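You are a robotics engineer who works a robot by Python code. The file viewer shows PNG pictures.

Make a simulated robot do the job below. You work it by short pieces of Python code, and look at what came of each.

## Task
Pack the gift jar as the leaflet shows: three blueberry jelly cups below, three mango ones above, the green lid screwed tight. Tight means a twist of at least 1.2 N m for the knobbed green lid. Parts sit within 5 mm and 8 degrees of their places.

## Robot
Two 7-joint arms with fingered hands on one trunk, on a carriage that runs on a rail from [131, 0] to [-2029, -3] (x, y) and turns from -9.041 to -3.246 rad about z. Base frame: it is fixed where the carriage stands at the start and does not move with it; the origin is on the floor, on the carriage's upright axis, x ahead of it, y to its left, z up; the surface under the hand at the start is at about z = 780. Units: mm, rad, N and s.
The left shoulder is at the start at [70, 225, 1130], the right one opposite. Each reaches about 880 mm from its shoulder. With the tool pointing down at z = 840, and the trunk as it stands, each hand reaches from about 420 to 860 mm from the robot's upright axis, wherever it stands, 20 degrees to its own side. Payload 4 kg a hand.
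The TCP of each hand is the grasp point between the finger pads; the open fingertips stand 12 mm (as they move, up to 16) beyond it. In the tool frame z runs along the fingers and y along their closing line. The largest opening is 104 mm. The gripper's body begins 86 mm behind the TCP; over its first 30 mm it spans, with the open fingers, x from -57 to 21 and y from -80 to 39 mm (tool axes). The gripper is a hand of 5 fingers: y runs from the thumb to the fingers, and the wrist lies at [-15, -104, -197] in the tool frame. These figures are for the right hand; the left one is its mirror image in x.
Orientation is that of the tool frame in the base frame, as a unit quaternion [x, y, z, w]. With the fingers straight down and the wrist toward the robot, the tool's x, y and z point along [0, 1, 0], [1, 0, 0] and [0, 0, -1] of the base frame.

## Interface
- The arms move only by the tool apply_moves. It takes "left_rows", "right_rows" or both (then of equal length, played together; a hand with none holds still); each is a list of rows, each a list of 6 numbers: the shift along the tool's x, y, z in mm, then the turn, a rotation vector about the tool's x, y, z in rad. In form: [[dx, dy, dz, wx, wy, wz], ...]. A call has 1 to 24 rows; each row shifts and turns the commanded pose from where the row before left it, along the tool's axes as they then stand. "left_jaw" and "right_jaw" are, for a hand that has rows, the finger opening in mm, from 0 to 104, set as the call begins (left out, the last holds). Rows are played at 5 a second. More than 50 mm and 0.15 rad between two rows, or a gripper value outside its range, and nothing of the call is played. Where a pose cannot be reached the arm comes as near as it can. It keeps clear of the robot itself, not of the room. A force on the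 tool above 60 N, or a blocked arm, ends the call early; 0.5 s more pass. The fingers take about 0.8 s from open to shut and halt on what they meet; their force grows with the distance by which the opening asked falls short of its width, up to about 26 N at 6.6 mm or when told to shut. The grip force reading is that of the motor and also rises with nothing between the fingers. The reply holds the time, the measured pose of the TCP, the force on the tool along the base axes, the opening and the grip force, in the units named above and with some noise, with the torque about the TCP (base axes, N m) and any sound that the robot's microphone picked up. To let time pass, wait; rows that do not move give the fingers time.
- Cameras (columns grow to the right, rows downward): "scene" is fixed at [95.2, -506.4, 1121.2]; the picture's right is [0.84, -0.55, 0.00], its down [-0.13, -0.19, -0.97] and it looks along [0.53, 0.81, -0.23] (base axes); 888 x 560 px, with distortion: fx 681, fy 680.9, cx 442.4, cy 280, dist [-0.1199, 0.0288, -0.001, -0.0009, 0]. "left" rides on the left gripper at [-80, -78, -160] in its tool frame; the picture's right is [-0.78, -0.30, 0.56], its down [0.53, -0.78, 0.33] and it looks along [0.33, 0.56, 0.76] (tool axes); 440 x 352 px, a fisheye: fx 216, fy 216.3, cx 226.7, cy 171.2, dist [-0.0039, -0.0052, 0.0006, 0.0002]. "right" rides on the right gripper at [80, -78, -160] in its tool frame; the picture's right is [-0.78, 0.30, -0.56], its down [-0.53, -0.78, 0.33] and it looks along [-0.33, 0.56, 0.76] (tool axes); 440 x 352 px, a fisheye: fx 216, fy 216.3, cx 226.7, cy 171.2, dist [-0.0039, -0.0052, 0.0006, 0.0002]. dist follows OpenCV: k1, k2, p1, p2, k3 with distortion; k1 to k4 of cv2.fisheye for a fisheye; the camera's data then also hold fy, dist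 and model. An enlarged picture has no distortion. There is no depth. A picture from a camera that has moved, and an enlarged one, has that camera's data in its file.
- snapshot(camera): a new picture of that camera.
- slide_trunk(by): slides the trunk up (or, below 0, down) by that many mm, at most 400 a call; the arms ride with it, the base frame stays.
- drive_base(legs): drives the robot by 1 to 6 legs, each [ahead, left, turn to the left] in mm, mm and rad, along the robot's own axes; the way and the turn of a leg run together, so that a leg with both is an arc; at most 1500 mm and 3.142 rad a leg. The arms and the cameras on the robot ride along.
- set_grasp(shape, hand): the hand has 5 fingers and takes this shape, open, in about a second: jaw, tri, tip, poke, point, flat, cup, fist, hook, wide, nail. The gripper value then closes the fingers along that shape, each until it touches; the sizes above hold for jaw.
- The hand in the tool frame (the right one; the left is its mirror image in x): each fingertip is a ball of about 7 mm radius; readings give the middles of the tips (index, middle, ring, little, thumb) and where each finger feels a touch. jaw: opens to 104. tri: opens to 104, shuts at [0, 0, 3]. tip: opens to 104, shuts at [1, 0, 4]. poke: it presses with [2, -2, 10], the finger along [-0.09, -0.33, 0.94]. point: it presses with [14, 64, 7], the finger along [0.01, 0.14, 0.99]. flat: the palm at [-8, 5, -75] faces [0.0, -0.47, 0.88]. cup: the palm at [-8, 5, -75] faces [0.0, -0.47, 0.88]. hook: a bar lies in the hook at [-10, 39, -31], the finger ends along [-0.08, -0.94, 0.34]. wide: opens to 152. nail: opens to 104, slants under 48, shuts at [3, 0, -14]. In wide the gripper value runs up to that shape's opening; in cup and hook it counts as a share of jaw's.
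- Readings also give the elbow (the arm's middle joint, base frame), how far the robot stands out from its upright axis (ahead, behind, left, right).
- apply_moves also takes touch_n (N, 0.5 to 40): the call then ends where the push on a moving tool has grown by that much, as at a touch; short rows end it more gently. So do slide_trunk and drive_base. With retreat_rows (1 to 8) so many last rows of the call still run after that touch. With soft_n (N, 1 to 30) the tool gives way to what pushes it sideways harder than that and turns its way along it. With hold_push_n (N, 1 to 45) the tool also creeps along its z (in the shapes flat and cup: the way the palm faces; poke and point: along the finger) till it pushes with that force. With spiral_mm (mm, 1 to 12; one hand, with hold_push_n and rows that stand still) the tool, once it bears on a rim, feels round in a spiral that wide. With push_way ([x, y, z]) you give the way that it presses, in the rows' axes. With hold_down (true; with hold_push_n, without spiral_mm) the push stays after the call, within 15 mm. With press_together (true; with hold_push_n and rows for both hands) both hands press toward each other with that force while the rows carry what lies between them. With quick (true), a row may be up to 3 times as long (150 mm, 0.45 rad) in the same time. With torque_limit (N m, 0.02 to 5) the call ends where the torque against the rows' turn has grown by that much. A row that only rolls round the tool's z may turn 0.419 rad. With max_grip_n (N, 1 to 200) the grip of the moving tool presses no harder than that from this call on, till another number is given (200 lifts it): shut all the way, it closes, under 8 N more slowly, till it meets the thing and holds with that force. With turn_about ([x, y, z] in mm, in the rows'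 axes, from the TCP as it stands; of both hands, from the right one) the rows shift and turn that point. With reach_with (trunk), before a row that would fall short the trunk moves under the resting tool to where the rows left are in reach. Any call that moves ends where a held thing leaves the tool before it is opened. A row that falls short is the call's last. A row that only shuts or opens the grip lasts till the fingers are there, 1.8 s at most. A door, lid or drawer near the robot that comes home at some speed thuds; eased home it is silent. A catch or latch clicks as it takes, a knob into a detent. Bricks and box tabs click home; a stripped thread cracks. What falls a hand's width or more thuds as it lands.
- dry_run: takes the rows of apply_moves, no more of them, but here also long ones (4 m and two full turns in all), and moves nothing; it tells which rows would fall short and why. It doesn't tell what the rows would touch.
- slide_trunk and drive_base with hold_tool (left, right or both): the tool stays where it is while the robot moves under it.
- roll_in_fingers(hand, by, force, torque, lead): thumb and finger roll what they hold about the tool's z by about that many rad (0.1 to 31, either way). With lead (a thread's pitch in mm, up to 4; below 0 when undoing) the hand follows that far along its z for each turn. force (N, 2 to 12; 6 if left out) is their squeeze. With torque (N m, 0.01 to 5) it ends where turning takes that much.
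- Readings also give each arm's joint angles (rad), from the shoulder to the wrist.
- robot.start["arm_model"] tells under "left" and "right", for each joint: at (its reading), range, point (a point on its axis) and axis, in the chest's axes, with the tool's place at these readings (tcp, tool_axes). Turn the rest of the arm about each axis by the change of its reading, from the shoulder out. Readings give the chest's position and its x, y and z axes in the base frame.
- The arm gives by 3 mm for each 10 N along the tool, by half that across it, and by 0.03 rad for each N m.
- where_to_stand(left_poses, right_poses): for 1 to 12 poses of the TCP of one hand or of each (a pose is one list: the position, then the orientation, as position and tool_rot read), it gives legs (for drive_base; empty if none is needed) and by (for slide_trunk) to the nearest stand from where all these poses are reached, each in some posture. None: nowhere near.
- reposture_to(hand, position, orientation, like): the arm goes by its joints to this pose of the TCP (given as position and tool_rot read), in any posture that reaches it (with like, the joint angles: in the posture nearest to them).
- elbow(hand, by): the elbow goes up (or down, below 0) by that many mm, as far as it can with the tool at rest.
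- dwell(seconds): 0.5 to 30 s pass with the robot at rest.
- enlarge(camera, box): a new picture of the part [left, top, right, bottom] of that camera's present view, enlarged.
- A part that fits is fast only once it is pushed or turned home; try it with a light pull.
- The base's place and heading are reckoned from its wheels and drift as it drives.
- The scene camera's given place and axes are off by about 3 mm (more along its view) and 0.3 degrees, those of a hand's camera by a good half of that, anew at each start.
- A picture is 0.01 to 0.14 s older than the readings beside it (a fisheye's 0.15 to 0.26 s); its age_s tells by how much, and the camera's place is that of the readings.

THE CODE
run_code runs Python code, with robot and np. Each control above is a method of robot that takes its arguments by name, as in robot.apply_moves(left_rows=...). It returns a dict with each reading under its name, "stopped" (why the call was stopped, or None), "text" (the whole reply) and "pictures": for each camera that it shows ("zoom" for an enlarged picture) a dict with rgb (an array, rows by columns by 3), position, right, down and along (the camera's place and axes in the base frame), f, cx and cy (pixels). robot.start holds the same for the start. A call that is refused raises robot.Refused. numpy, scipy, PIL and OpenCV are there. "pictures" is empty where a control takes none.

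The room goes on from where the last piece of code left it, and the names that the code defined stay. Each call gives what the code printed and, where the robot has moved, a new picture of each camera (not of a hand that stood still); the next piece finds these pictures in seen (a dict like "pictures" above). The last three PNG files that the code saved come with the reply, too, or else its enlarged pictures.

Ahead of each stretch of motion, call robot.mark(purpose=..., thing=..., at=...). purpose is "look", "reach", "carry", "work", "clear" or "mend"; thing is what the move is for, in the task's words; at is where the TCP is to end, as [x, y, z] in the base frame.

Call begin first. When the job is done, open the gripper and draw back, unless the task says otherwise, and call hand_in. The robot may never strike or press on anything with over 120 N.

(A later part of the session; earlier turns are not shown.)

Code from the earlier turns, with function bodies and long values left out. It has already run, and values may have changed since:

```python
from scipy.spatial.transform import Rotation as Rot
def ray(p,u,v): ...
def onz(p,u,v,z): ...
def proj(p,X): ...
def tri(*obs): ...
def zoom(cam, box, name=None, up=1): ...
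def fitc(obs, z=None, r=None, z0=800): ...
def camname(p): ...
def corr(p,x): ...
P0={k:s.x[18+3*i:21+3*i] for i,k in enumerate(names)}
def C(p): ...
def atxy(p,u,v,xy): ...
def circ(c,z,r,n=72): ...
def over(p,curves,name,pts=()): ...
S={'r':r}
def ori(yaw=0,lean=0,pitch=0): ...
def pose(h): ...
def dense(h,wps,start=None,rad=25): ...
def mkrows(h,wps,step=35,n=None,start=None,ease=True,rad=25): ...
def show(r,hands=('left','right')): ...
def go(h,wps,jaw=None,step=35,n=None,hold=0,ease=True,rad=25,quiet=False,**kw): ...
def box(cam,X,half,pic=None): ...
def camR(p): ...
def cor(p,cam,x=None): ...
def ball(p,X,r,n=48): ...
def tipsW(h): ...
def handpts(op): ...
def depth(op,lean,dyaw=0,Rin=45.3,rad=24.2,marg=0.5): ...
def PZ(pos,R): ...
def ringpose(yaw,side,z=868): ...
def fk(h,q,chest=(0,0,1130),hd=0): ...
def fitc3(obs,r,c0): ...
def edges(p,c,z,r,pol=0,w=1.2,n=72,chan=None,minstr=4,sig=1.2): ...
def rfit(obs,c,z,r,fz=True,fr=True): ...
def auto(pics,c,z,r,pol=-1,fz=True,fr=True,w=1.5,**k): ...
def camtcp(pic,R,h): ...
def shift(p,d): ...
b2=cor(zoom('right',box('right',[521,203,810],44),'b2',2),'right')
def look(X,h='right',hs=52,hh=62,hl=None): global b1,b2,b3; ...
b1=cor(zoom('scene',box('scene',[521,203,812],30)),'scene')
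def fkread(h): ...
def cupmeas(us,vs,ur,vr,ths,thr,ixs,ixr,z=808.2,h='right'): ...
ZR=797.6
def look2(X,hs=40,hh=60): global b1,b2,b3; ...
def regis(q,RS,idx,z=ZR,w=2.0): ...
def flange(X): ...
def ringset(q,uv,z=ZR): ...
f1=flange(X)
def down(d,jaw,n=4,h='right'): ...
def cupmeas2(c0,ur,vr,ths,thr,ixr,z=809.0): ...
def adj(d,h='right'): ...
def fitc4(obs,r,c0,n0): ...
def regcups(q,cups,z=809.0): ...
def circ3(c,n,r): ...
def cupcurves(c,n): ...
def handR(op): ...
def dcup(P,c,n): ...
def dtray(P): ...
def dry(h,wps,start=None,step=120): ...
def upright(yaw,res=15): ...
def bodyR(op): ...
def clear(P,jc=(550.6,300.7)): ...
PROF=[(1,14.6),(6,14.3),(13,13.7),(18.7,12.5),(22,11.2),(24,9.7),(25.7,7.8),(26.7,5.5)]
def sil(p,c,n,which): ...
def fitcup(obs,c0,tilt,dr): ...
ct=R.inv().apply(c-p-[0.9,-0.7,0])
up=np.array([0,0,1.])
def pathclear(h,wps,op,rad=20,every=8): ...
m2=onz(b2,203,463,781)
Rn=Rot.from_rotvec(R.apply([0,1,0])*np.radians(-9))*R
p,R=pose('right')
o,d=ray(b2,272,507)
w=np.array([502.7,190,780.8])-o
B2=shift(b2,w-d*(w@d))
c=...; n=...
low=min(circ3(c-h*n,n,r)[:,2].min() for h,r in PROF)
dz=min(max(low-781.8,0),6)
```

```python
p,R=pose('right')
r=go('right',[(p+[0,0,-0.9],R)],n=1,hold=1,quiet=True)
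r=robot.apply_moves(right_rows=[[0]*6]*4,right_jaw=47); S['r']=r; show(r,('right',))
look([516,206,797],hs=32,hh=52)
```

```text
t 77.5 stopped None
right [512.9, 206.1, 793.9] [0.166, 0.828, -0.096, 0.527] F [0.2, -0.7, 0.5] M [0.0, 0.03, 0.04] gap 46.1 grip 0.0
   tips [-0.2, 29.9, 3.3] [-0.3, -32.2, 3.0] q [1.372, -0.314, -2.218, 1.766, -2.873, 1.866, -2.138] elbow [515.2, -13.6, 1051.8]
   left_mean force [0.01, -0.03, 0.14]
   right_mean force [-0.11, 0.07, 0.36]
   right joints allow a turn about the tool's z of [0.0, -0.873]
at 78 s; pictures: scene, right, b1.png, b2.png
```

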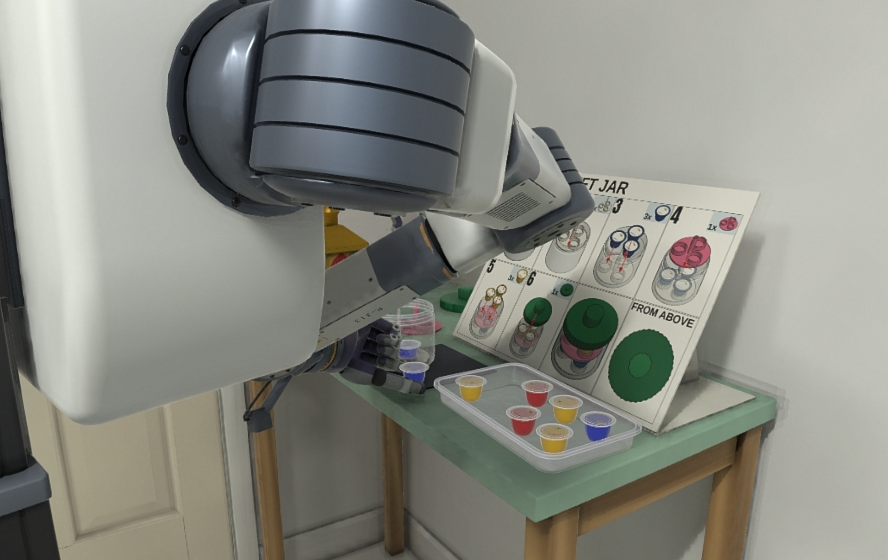

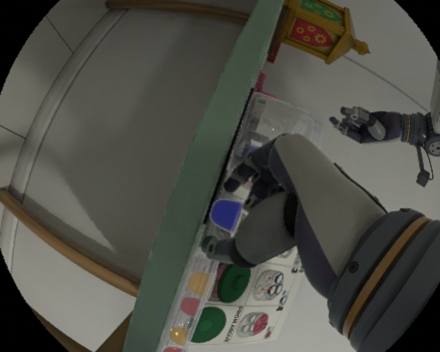

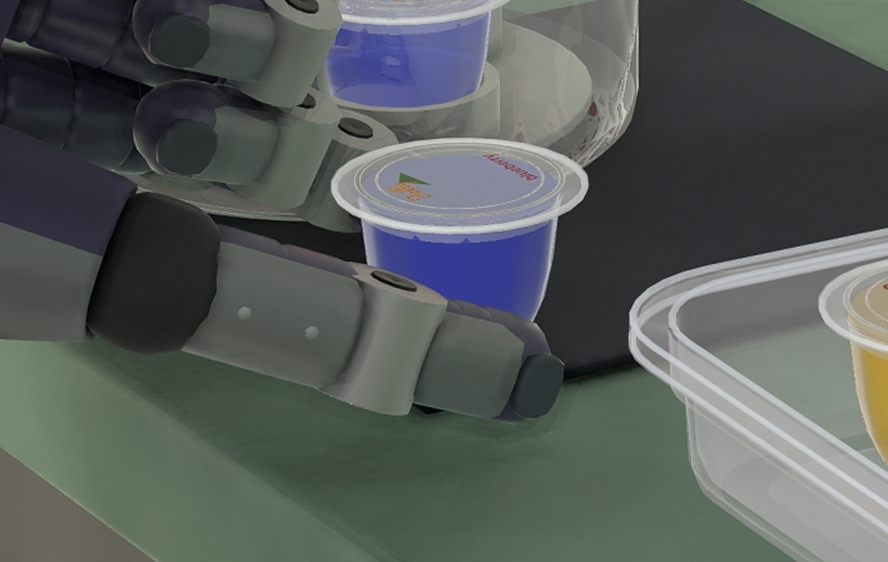

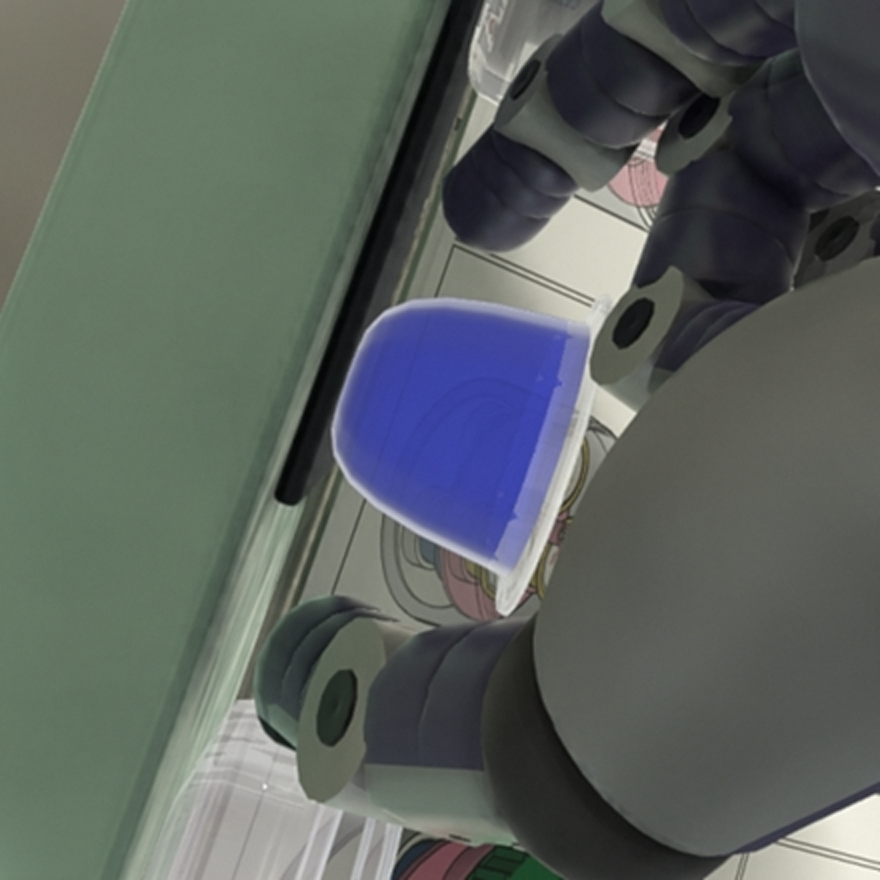

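```python
cs=auto([b1],onz(b1,460,186,808.2),808.2,19.4,fz=False,w=2)[0]; print(cs)
p,R=pose('right')
Rh=ori(25,0,-1.5)
wp=[(p+[-4,0,32],R),([cs[0]-2,cs[1]-1,834],ori(42,-20,-1)),([cs[0]-1.2,cs[1]+0.6,824],Rh)]
print(pathclear('right',wp,47,rad=12)); dry('right',wp)
PP,QQ=dense('right',wp,None,12); H=handR(47)+[0,0,5.5]
print('cup',min(min(dcup(QQ[i].apply(H)+PP[i]+[1,-.6,0],cs[:3],up)) for i in range(10,len(PP),5)))
robot.mark(purpose='reach',thing='blueberry jelly cup',at=[float(cs[0]),float(cs[1]),812])
r=go('right',wp,step=30,rad=12,hold=3)
look([cs[0],cs[1],814],hs=30,hh=44)
```

```text
[516.92 205.   808.2   19.51]
{'jar': (0.0, 0.51), 'table': (2.6, 0.0), 'tray': (7.1, 0.0), 'leaflet': (99.0, 0.5)}
4 rows: every row is in reach
right 
cup 3.1496817574235267
t 80.8 stopped None
right [516.2, 206.1, 824.6] [0.537, 0.843, 0.01, 0.006] F [1.2, 0.1, -0.2] M [-0.05, -0.01, 0.02] gap 46.1 grip 0.0
   tips [-0.2, 29.9, 3.3] [-0.3, -32.2, 3.0] q [1.237, 0.108, -1.628, 1.939, -2.581, 1.639, -1.539] elbow [560.6, -141.6, 1013.3]
   left_mean force [0.31, -0.24, 0.04]
   right_mean force [-0.6, 0.07, 0.34]
   right joints allow a turn about the tool's z of [4.887, -1.222]
at 81 s; pictures: scene, right, b1.png, b2.png
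```

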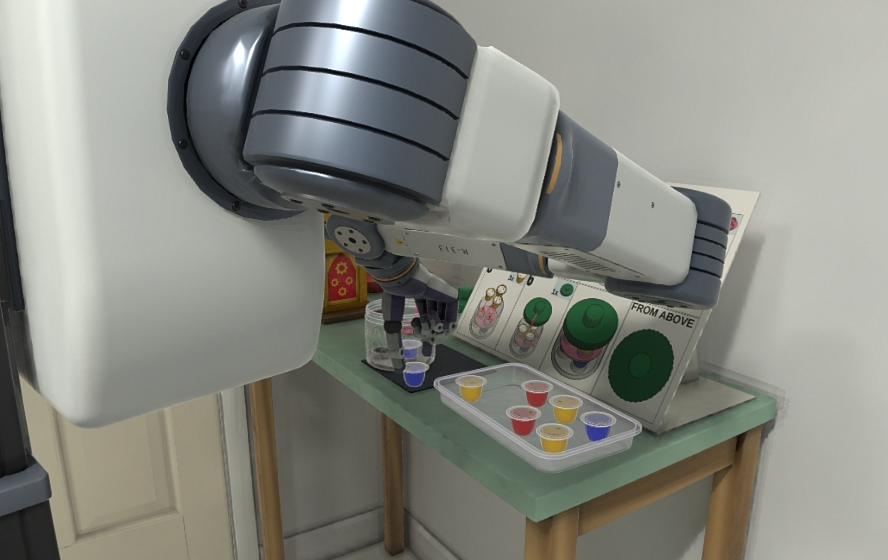

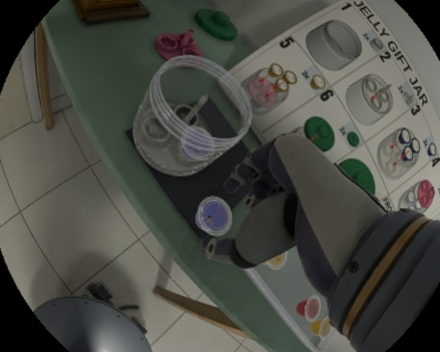

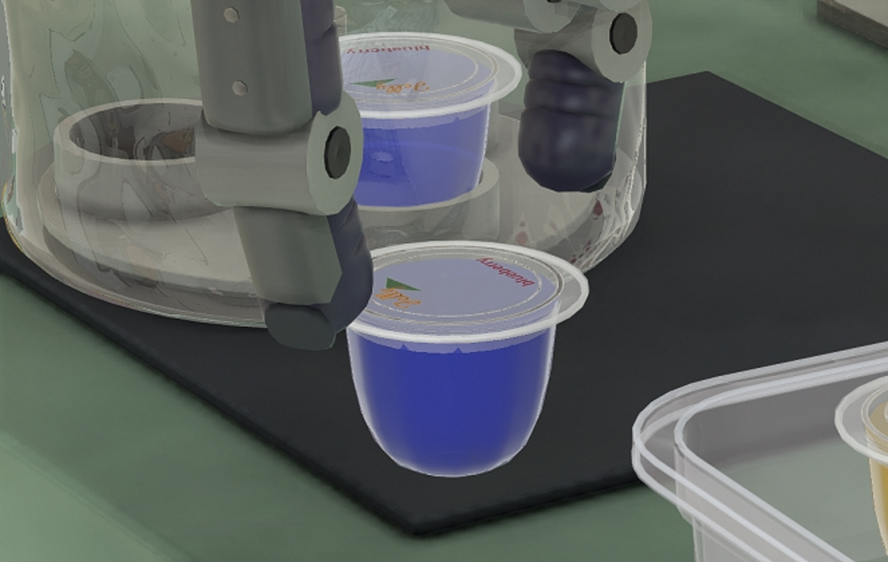

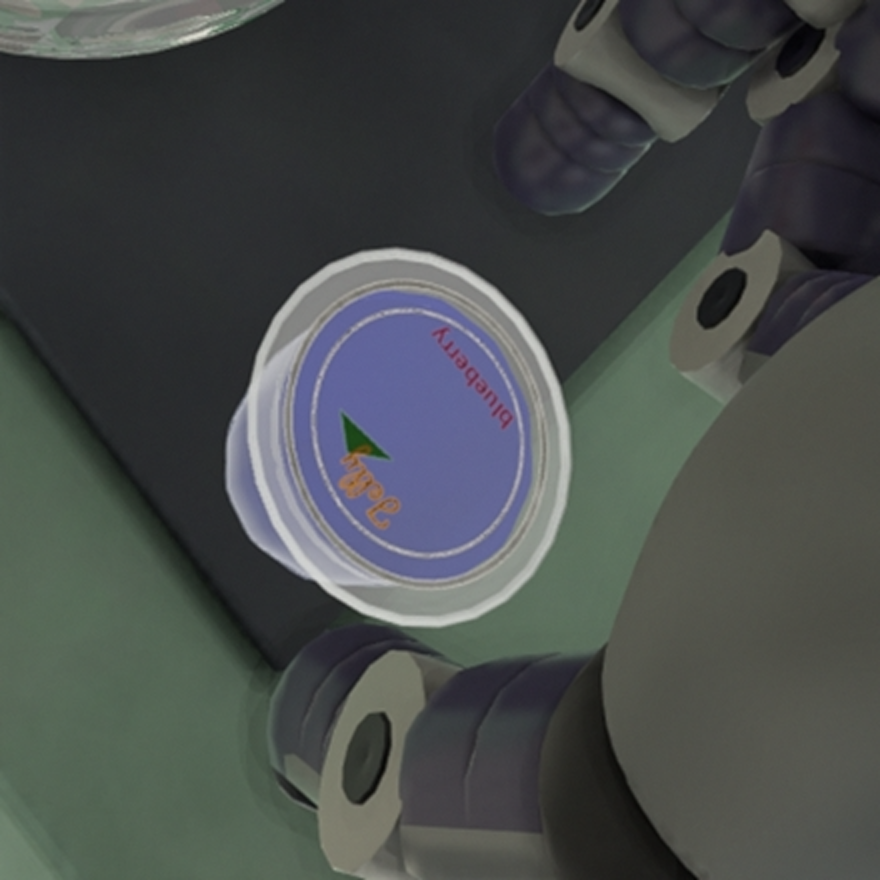

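```python
print('cup 1',auto([b1],[547.6,274.05],814.14,19.35,fz=False,w=2.5),'was',f1)
cs,mid=cupmeas(455,292,410,437,(320,290),(350,708),(565,146),(556,153))
def camframe(q,X): return camR(q).T@(np.array(X)-q['position'])
print(fkread('right'))
```

```text
cup 1 (array([547.95, 274.7 , 814.14,  20.13]), 0.06, 46) was [547.62 274.05 814.14  19.35]
[516.59 205.13 808.2   19.74] [516.56 207.09 808.2   19.14]
[488.96 193.24 817.32] [543.89 218.57 819.82] [0.6, 0.6] [0.38, 0.38] mid-tcp [-0.27 -0.02  6.03] cup-mid (tool) [-0.78 -0.42 10.36]
[515.85 206.1  822.92]
at 81 s; pictures: none, as the robot has not moved
```

```python
r=robot.apply_moves(right_rows=[[-0.8,0,4,0,0,0],[0,0,5,0,0,0],[0,0,2.7,0,0,0]]+[[0]*6]*3); S['r']=r; show(r,('right',))
look([cs[0],cs[1],810],hs=30,hh=44)
```

```text
t 82.1 stopped None
right [517.1, 205.3, 812.7] [0.537, 0.843, 0.01, 0.006] F [-1.2, -0.3, -0.8] M [0.03, -0.03, 0.02] gap 46.1 grip 0.0
   tips [-0.2, 29.9, 3.3] [-0.3, -32.2, 3.0] q [1.223, 0.113, -1.651, 1.93, -2.604, 1.618, -1.532] elbow [562.3, -144.6, 1009.2]
   left_mean force [0.15, -0.28, 0.21]
   right_mean force [0.06, -0.48, -0.31]
   right joints allow a turn about the tool's z of [4.887, -1.222]
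at 82 s; pictures: scene, right, b1.png, b2.png
```

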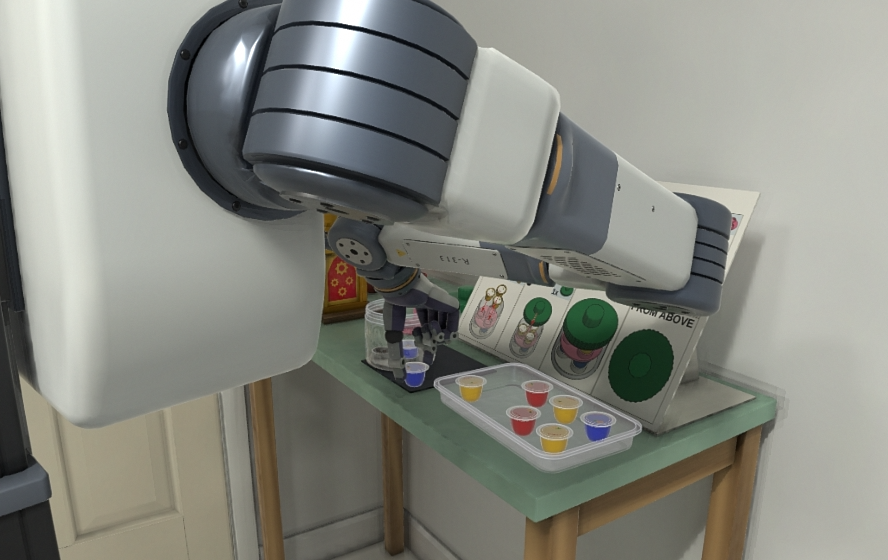

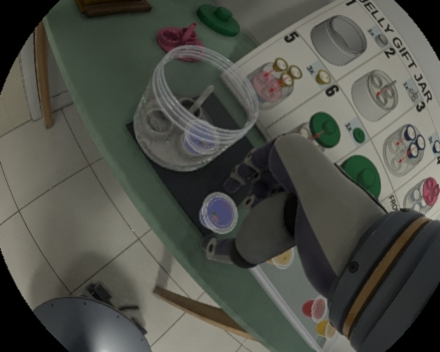

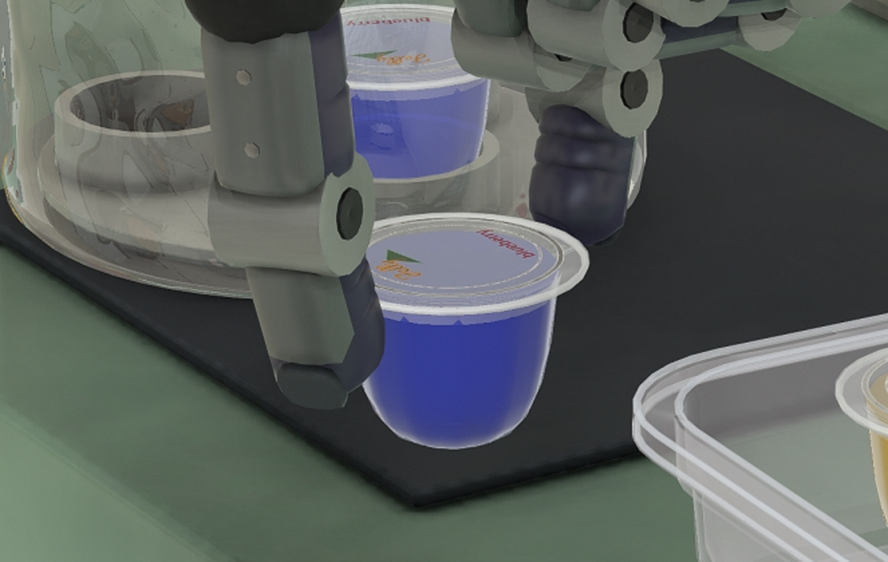

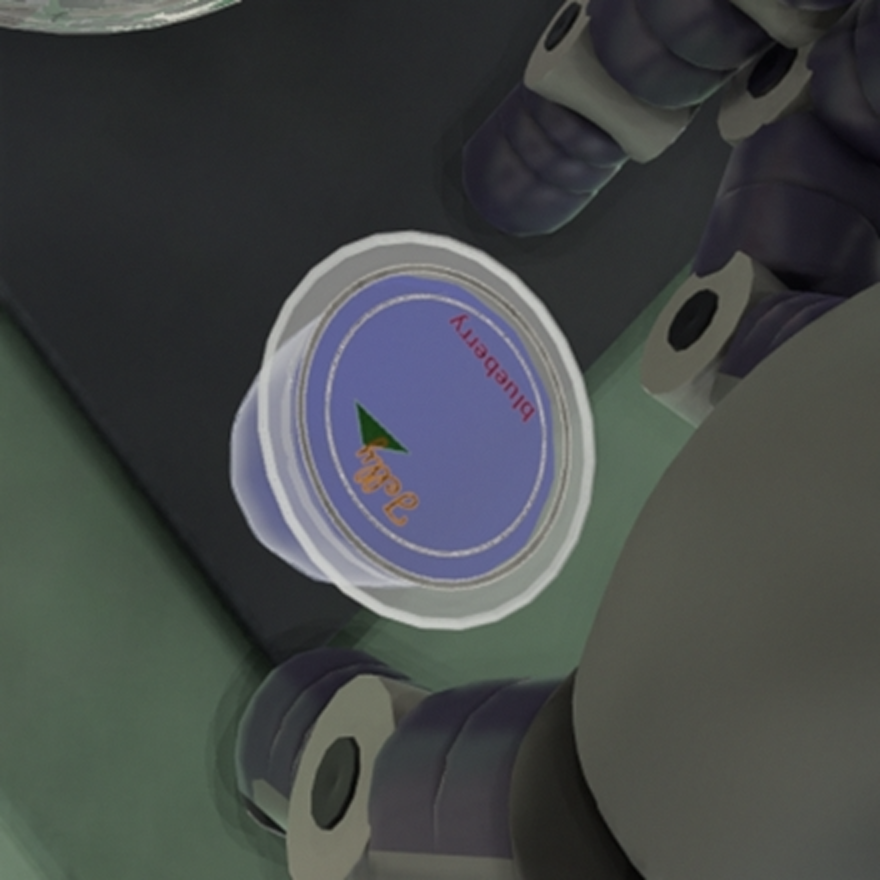

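```python
cs,mid=cupmeas(455,263,427,430,(332,349.5),(318,733),(576,201),(525,176))
p,R=pose('right'); d=R.inv().apply(cs[:3]-mid)-[0,-0.3,-1.5]; print(d)
def grip(f=1.5,h='right'):
    r=robot.apply_moves(**{h+'_rows':[[0]*6]*3,h+'_jaw':0},max_grip_n=f); S['r']=r; show(r,(h,)); return r
if abs(d[0])<1.5 and abs(d[1])<0.8 and abs(d[2])<0.6:
    grip(); look([cs[0],cs[1],810],hs=30,hh=44)
```

```text
[516.45 205.16 808.2   19.89] [516.46 206.54 808.2   19.13]
[489.82 191.8  805.09] [544.61 216.84 807.73] [0.54, 0.54] [0.3, 0.3] mid-tcp [-0.94 -0.46  6.28] cup-mid (tool) [ 1.08 -0.3  -1.8 ]
[ 1.08 -0.   -0.3 ]
t 83.5 stopped None
right [517.1, 205.3, 812.8] [0.537, 0.843, 0.01, 0.006] F [0.6, -0.7, 0.8] M [-0.02, 0.05, 0.02] gap 35.4 grip 1.7
   tips [-0.3, 24.2, 3.7] [0.6, -26.1, 2.7] q [1.223, 0.113, -1.651, 1.93, -2.604, 1.618, -1.532] elbow [562.3, -144.6, 1009.2]
   left_mean force [-0.09, 0.01, -0.31]
   right_mean force [0.05, 0.22, 0.03]
   right_touch [[0.2, 17.8, 3.4], None, None, None, [-1.4, -19.0, 3.1]]
   right joints allow a turn about the tool's z of [4.887, -1.222]
at 84 s; pictures: scene, right, b1.png, b2.png
```

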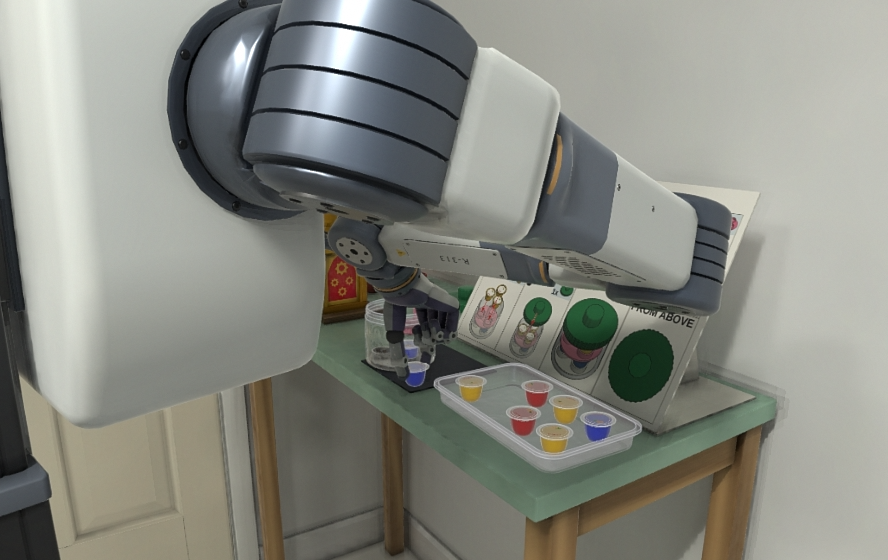

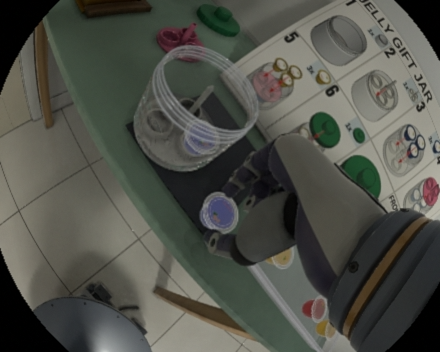

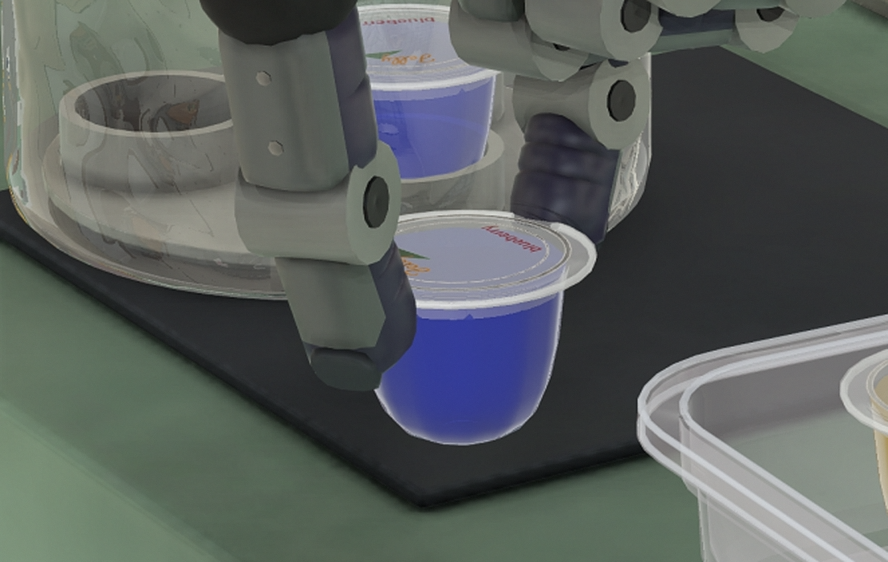

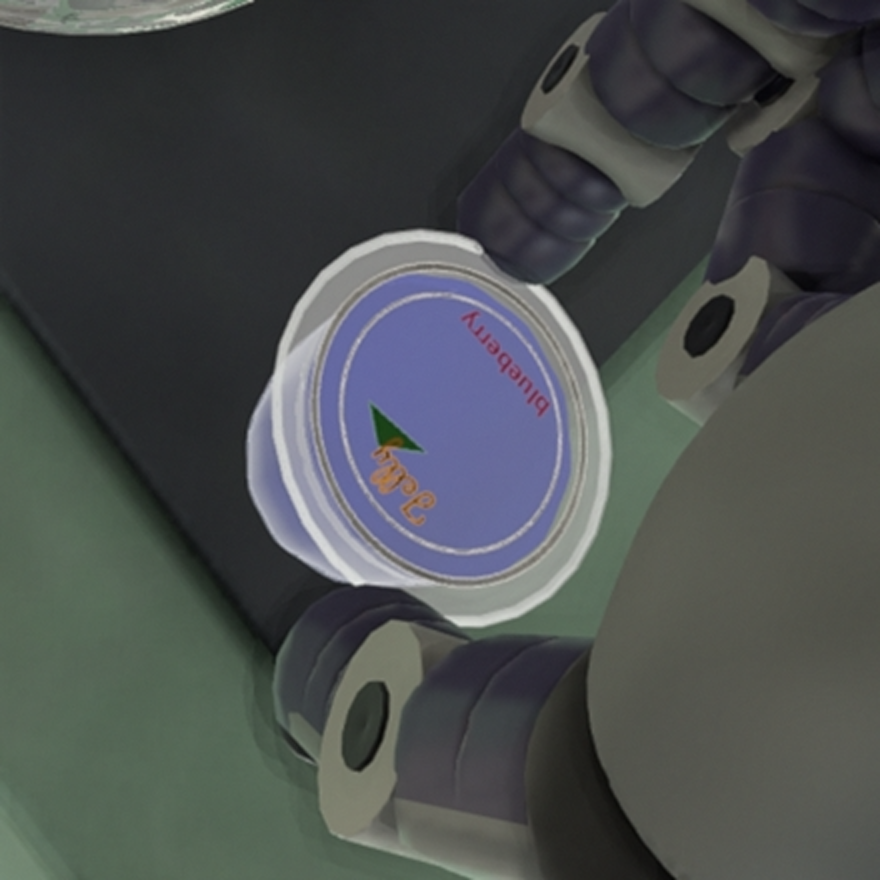

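```python
p,R=pose('right')
Rj=ori(61,0,-1.5)
wp=[([p[0],p[1]+3,885],ori(30,0,-1.5)),([520,250,915],ori(45,0,-1.5)),([528,313,911],Rj),([528,313,879],Rj)]
t=dry('right',wp)
robot.mark(purpose='carry',thing='blueberry jelly cup',at=[528,313,872])
if 'every row' in t:
    r=go('right',wp,step=22,rad=14,hold=3)
    look2([545,303,838],44,66)
```

```text
4 rows: every row is in reach
right 
t 86.6 stopped None
right [527.2, 314.2, 878.9] [0.25, 0.968, 0.014, 0.006] F [-0.2, 0.5, -0.2] M [0.0, 0.01, 0.0] gap 35.4 grip 1.9
   tips [-0.3, 24.2, 3.7] [0.1, -24.5, 3.3] q [1.36, -0.009, -1.517, 1.641, -2.293, 1.187, -2.25] elbow [565.2, -100.4, 1057.4]
   left_mean force [0.04, -0.18, 0.1]
   right_mean force [0.09, -0.06, -0.57]
   right_touch [[0.3, 17.8, 2.7], None, None, None, [-1.1, -19.0, 3.3]]
   right joints allow a turn about the tool's z of [1.222, -0.524]
at 87 s; pictures: scene, right, b1.png, b2.png, b3.png
```

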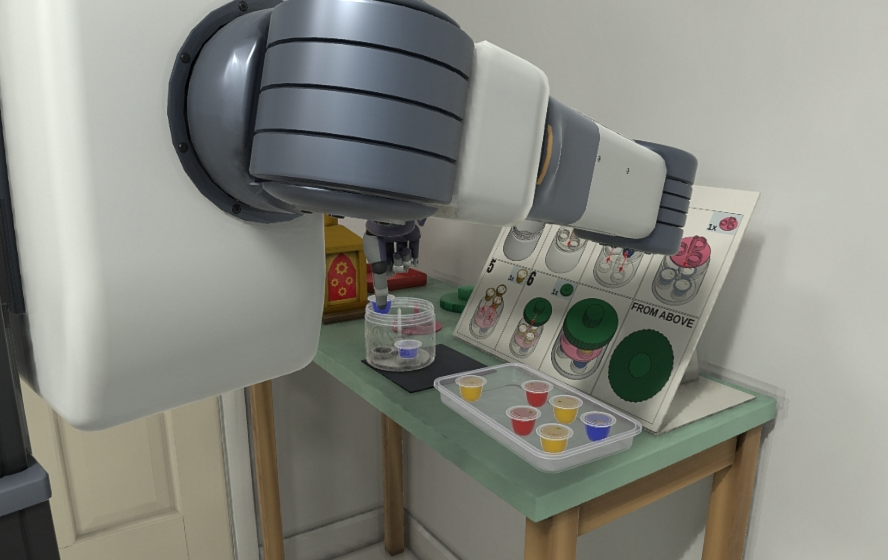

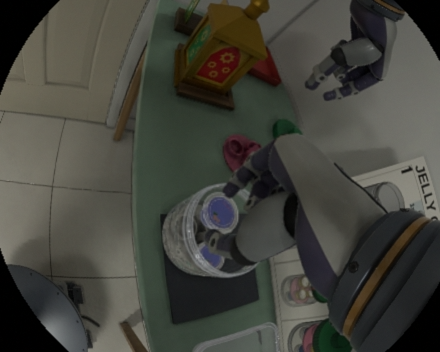

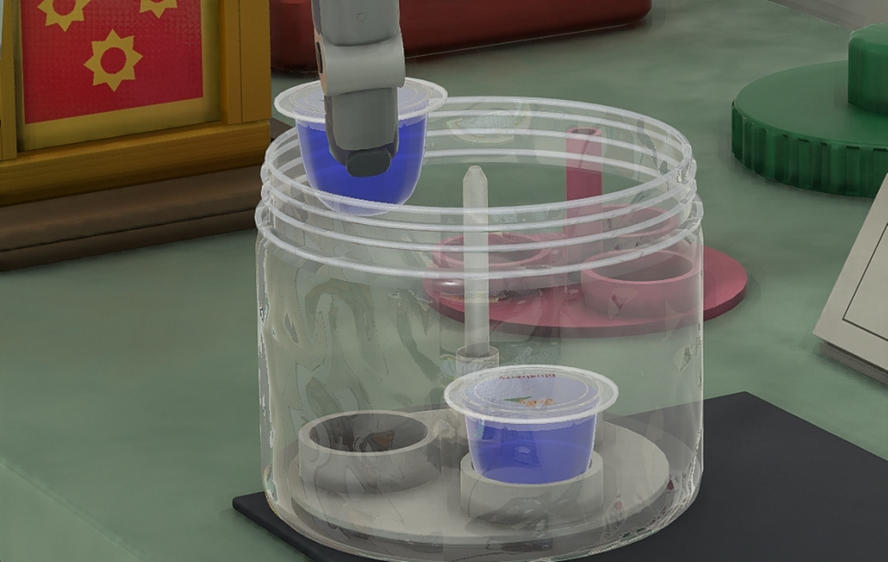

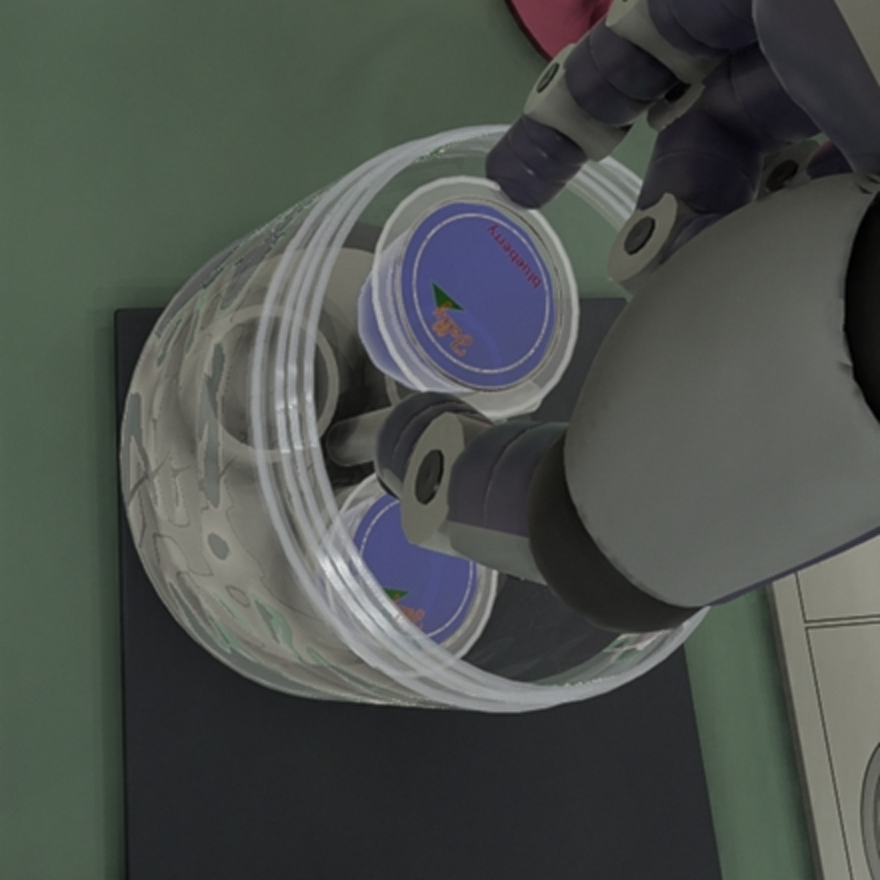

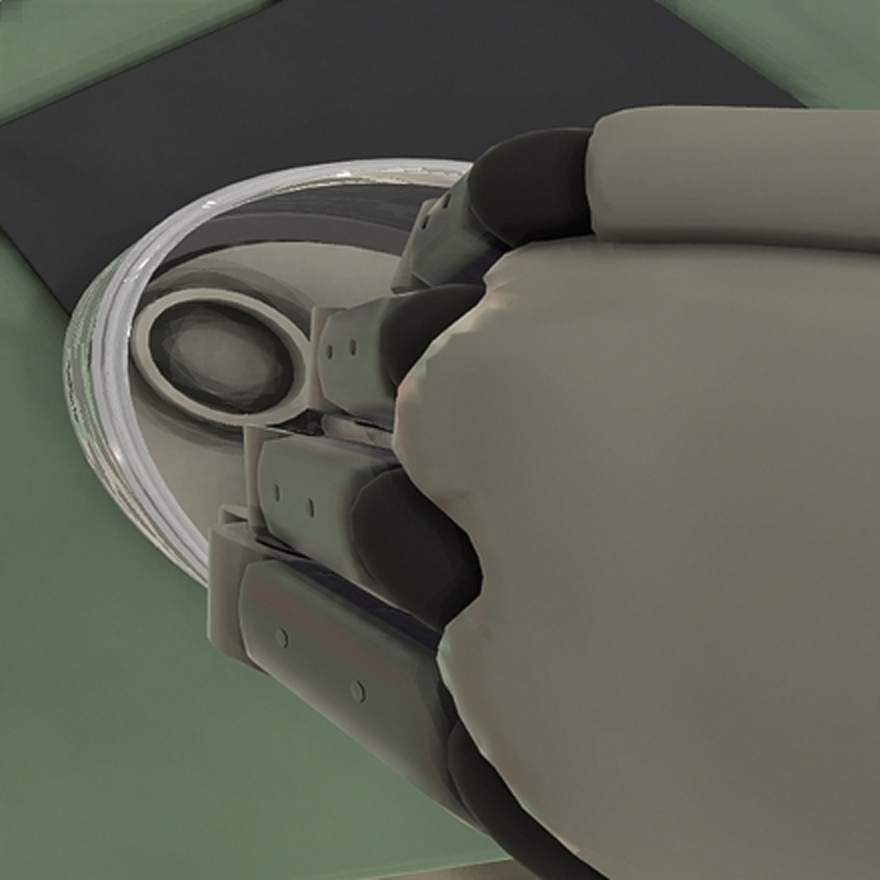

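```python
r2=auto([b1],[528,313.1],ZR,15.9,fz=False,fr=False,w=1.5)[0]; print('ring2 scene',r2)
r2r=rfit([(b2,[(213,385),(232,330),(275,306),(325,335),(340,380),(325,430),(280,459),(235,440)])],r2,ZR,15.9,fz=False,fr=False); print(r2r, r2r[0]-r2)
print('m1',onz(b2,114,309,781.4)-P0['m1'])
c1s=auto([b1],[547.6,274.05],814.14,19.35,fz=False,fr=False,w=1.5)[0]; c1r=auto([b2],c1s,814.14,19.2,fz=False,fr=False,w=2.5)[0]; print(c1s,c1r)
B2=shift(b2,(r2-r2r[0])[:2])
X,e=tri((b1,361,101),(B2,475,298)); print(X,e)
f=auto([b1,B2],X,X[2],19.35,w=1.5,fr=False)[0]; print('flange',f,fitc3([(q,edges(q,f,f[2],19.35,-1,1.0)) for q in(b1,B2)],19.35,f[:3]))
print('bottom',atxy(b1,364,215,f[:2]))
jr=rfit([(B2,[(490,125),(440,133),(600,147),(640,183),(700,612)]),(b1,[(264,160),(694,160),(480,96),(370,106),(590,106)])],[550.6,300.7],862,47.7,fr=False); print('jar',jr)
PINs=atxy(b1,475,166,[548.6,299.8]); print('pin',PINs)
print('ring-flange',r2[:2]-f[:2],'to jar',np.linalg.norm(f[:2]-jr[0][:2]),'to pin',np.linalg.norm(f[:2]-PINs[:2]))
over(b1,[circ(x,x[2],x[3]) for x in [r2,f,jr[0]]],'b1'); over(B2,[circ(x,x[2],x[3]) for x in [r2,f,jr[0],c1s]],'b2')
```

```text
ring2 scene [528.68 313.16 797.6   15.9 ]
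(array([529.57, 312.77, 797.6 ,  15.9 ]), 0.04, 10) [ 0.89 -0.39  0.    0.  ]
m1 [-2.88  2.69 -0.52]
[548.71 274.84 814.14  19.35] [545.76 274.7  814.14  19.2 ]
[527.45 314.38 873.75] [1.68, 1.68]
flange [526.15 315.37 874.31  19.35] (array([526.1, 315.3, 874.4]), array([0.33, 0.42]), 0.35)
bottom [528.98 313.87 848.3 ]
jar (array([551.16, 300.45, 862.8 ,  47.7 ]), 0.28, 12)
pin [549.32 299.39 859.95]
ring-flange [ 2.53 -2.21] to jar 29.12506523364005 to pin 28.15296975237458
at 87 s; pictures: b1.png, b2.png
```

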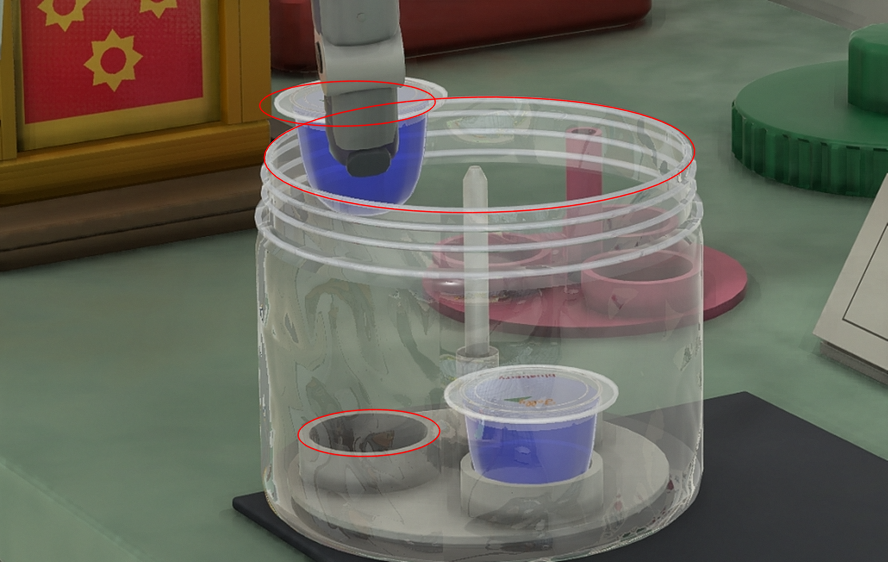

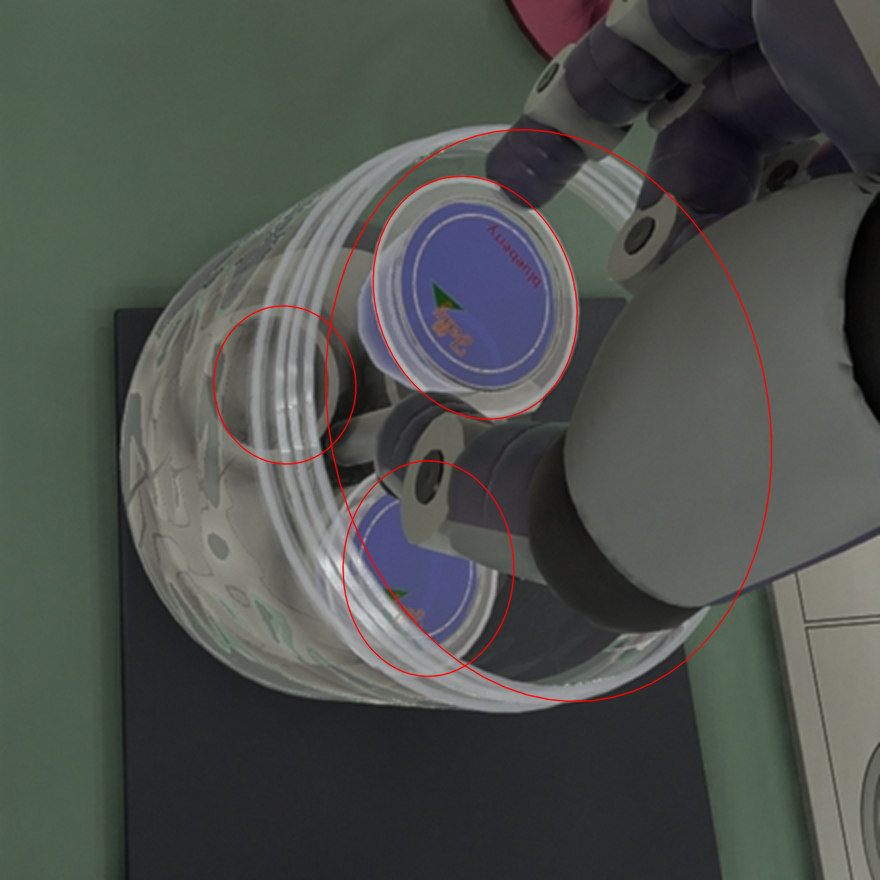

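```python
r2r=rfit([(b2,[(325,335),(340,380),(325,430),(280,459),(275,306),(250,308),(250,455)])],r2,ZR,15.9,fz=False,fr=False); print(r2r, r2r[0]-r2)
B2=shift(b2,[2.9,-0.4])
for q,c0,z0,rr in((B2,r2,ZR,15.9),(B2,c1s,814.14,19.25)): print(auto([q],c0,z0,rr,fz=False,fr=False,w=1.2),c0)
X,e=tri((b1,361,101),(B2,475,298)); print(X,e)
f=auto([b1,B2],X,X[2],19.35,w=1.2,fr=False)[0]; print('flange',f,fitc3([(q,edges(q,f,f[2],19.35,-1,1.0)) for q in(b1,B2)],19.35,f[:3]))
jr=rfit([(B2,[(490,125),(440,133),(600,147),(640,183),(700,612)]),(b1,[(264,160),(694,160),(480,96),(370,106),(590,106)])],[550.6,300.7],862,47.7,fr=False); print('jar',jr)
print('ring-flange',r2[:2]-f[:2],'to jar',np.linalg.norm(f[:2]-jr[0][:2]),'to pin',np.linalg.norm(f[:2]-PINs[:2]))
over(b1,[circ(x,x[2],x[3]) for x in [r2,f,jr[0]]],'b1'); over(B2,[circ(x,x[2],x[3]) for x in [r2,f,jr[0],c1s]],'b2')
```

```text
(array([525.95, 313.71, 797.6 ,  15.9 ]), 0.05, 9) [-2.73  0.55  0.    0.  ]
(array([528.54, 312.9 , 797.6 ,  15.9 ]), 0.07, 59) [528.68 313.16 797.6   15.9 ]
(array([548.68, 274.34, 814.14,  19.25]), 0.07, 49) [548.71 274.84 814.14  19.35]
[528.69 313.71 874.65] [0.02, 0.02]
flange [529.43 314.39 875.12  19.35] (array([529.32, 314.39, 874.99]), array([-1.27, -0.37]), 0.25)
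jar (array([551.89, 301.39, 861.79,  47.7 ]), 0.17, 12)
ring-flange [-0.75 -1.23] to jar 25.95326893212256 to pin 24.918554625304342
at 87 s; pictures: b1.png, b2.png
```

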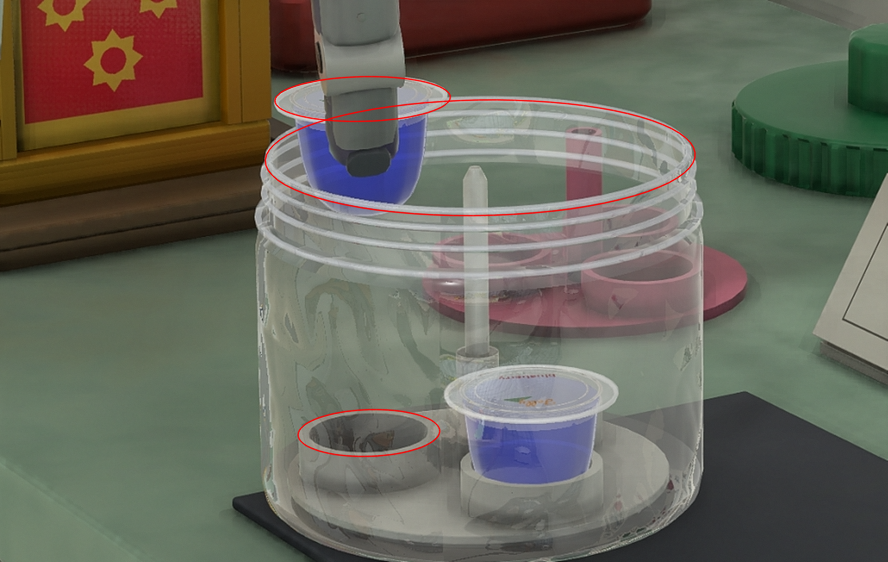

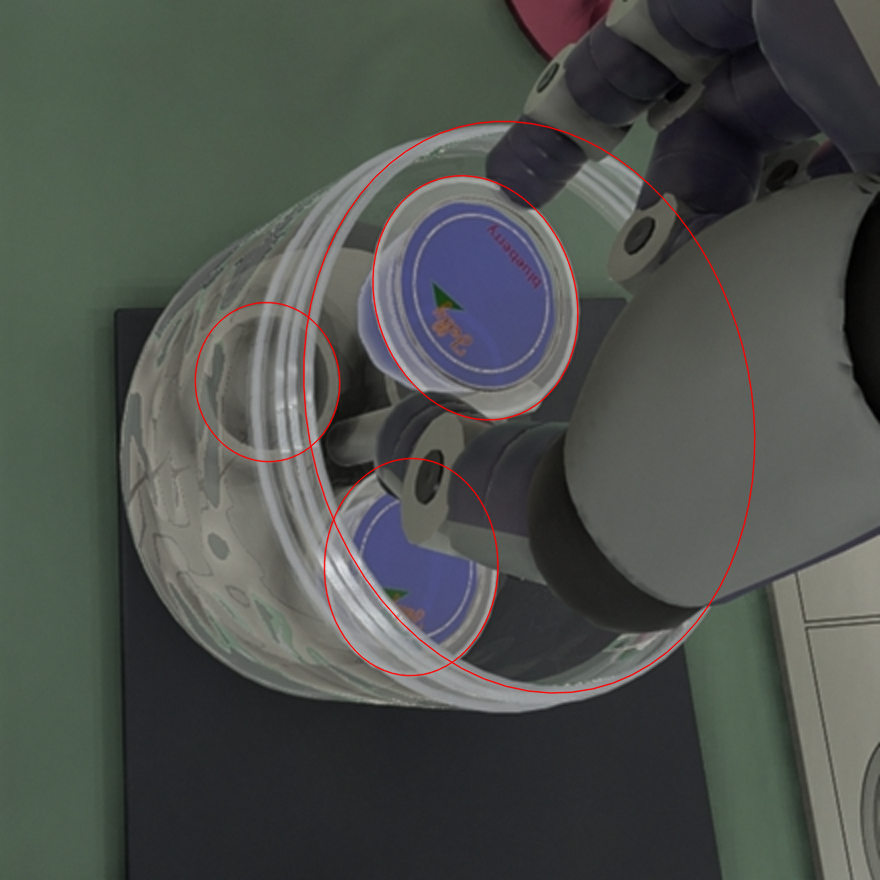

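```python
p,R=pose('right')
r=go('right',[(p+[0.7,-1.2,-8.2],R)],n=4,hold=3,touch_n=2.5)
look([545,303,838],hs=44,hh=66)
def regring(q,items,w=3.0):
    ds=[]
    for c0,z0,rr in items:
        x,e,n=auto([q],c0,z0,rr,fz=False,fr=False,w=w); ds.append(np.array(c0[:2])-x[:2]); print('  reg',ds[-1],e,n)
    return shift(q,np.mean(ds,0))
B2=regring(shift(b2,[2.0,-0.3]),[(r2,ZR,15.9),(c1s,814.14,19.25)],w=2.2)
def flange2(X0,pics):
    f=auto(pics,X0,X0[2],19.35,w=1.8,fr=False)[0]; t=fitc3([(q,edges(q,f,f[2],19.35,-1,1.0)) for q in pics],19.35,f[:3]); print('flange',f,t); return f
f=flange2(np.array([529.6,312.8,866.5]),[b1,B2])
JC=np.array([551.4,300.9])
print('ring-flange',r2[:2]-f[:2],'to jar',np.linalg.norm(f[:2]-JC),'to pin',np.linalg.norm(f[:2]-PINs[:2]))
over(b1,[circ(x,x[2],x[3]) for x in [r2,f]],'b1'); over(B2,[circ(x,x[2],x[3]) for x in [r2,f,c1s]],'b2')
```

```text
t 88.2 stopped None
right [527.2, 312.7, 871.2] [0.25, 0.968, 0.014, 0.006] F [0.3, -0.1, -0.9] M [-0.03, -0.01, 0.0] gap 35.4 grip 1.4
   tips [-0.3, 24.2, 3.7] [0.1, -24.5, 3.3] q [1.347, -0.003, -1.529, 1.641, -2.306, 1.175, -2.246] elbow [559.5, -103.7, 1050.3]
   left_mean force [0.08, 0.24, 0.09]
   right_mean force [0.37, -0.09, -0.17]
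   right_touch [[-0.2, 17.8, 3.0], None, None, None, [-0.6, -18.6, 3.2]]
   right joints allow a turn about the tool's z of [1.222, -0.524]
  reg [-1.03  0.14] 0.1 60
  reg [-1.17  0.28] 0.05 41
flange [529.71 312.98 866.77  19.35] (array([529.6 , 312.99, 866.7 ]), array([-1.32, -0.25]), 0.25)
ring-flange [-1.03  0.18] to jar 24.82572259351757 to pin 23.860306315610995
at 88 s; pictures: scene, right, b1.png, b2.png
```

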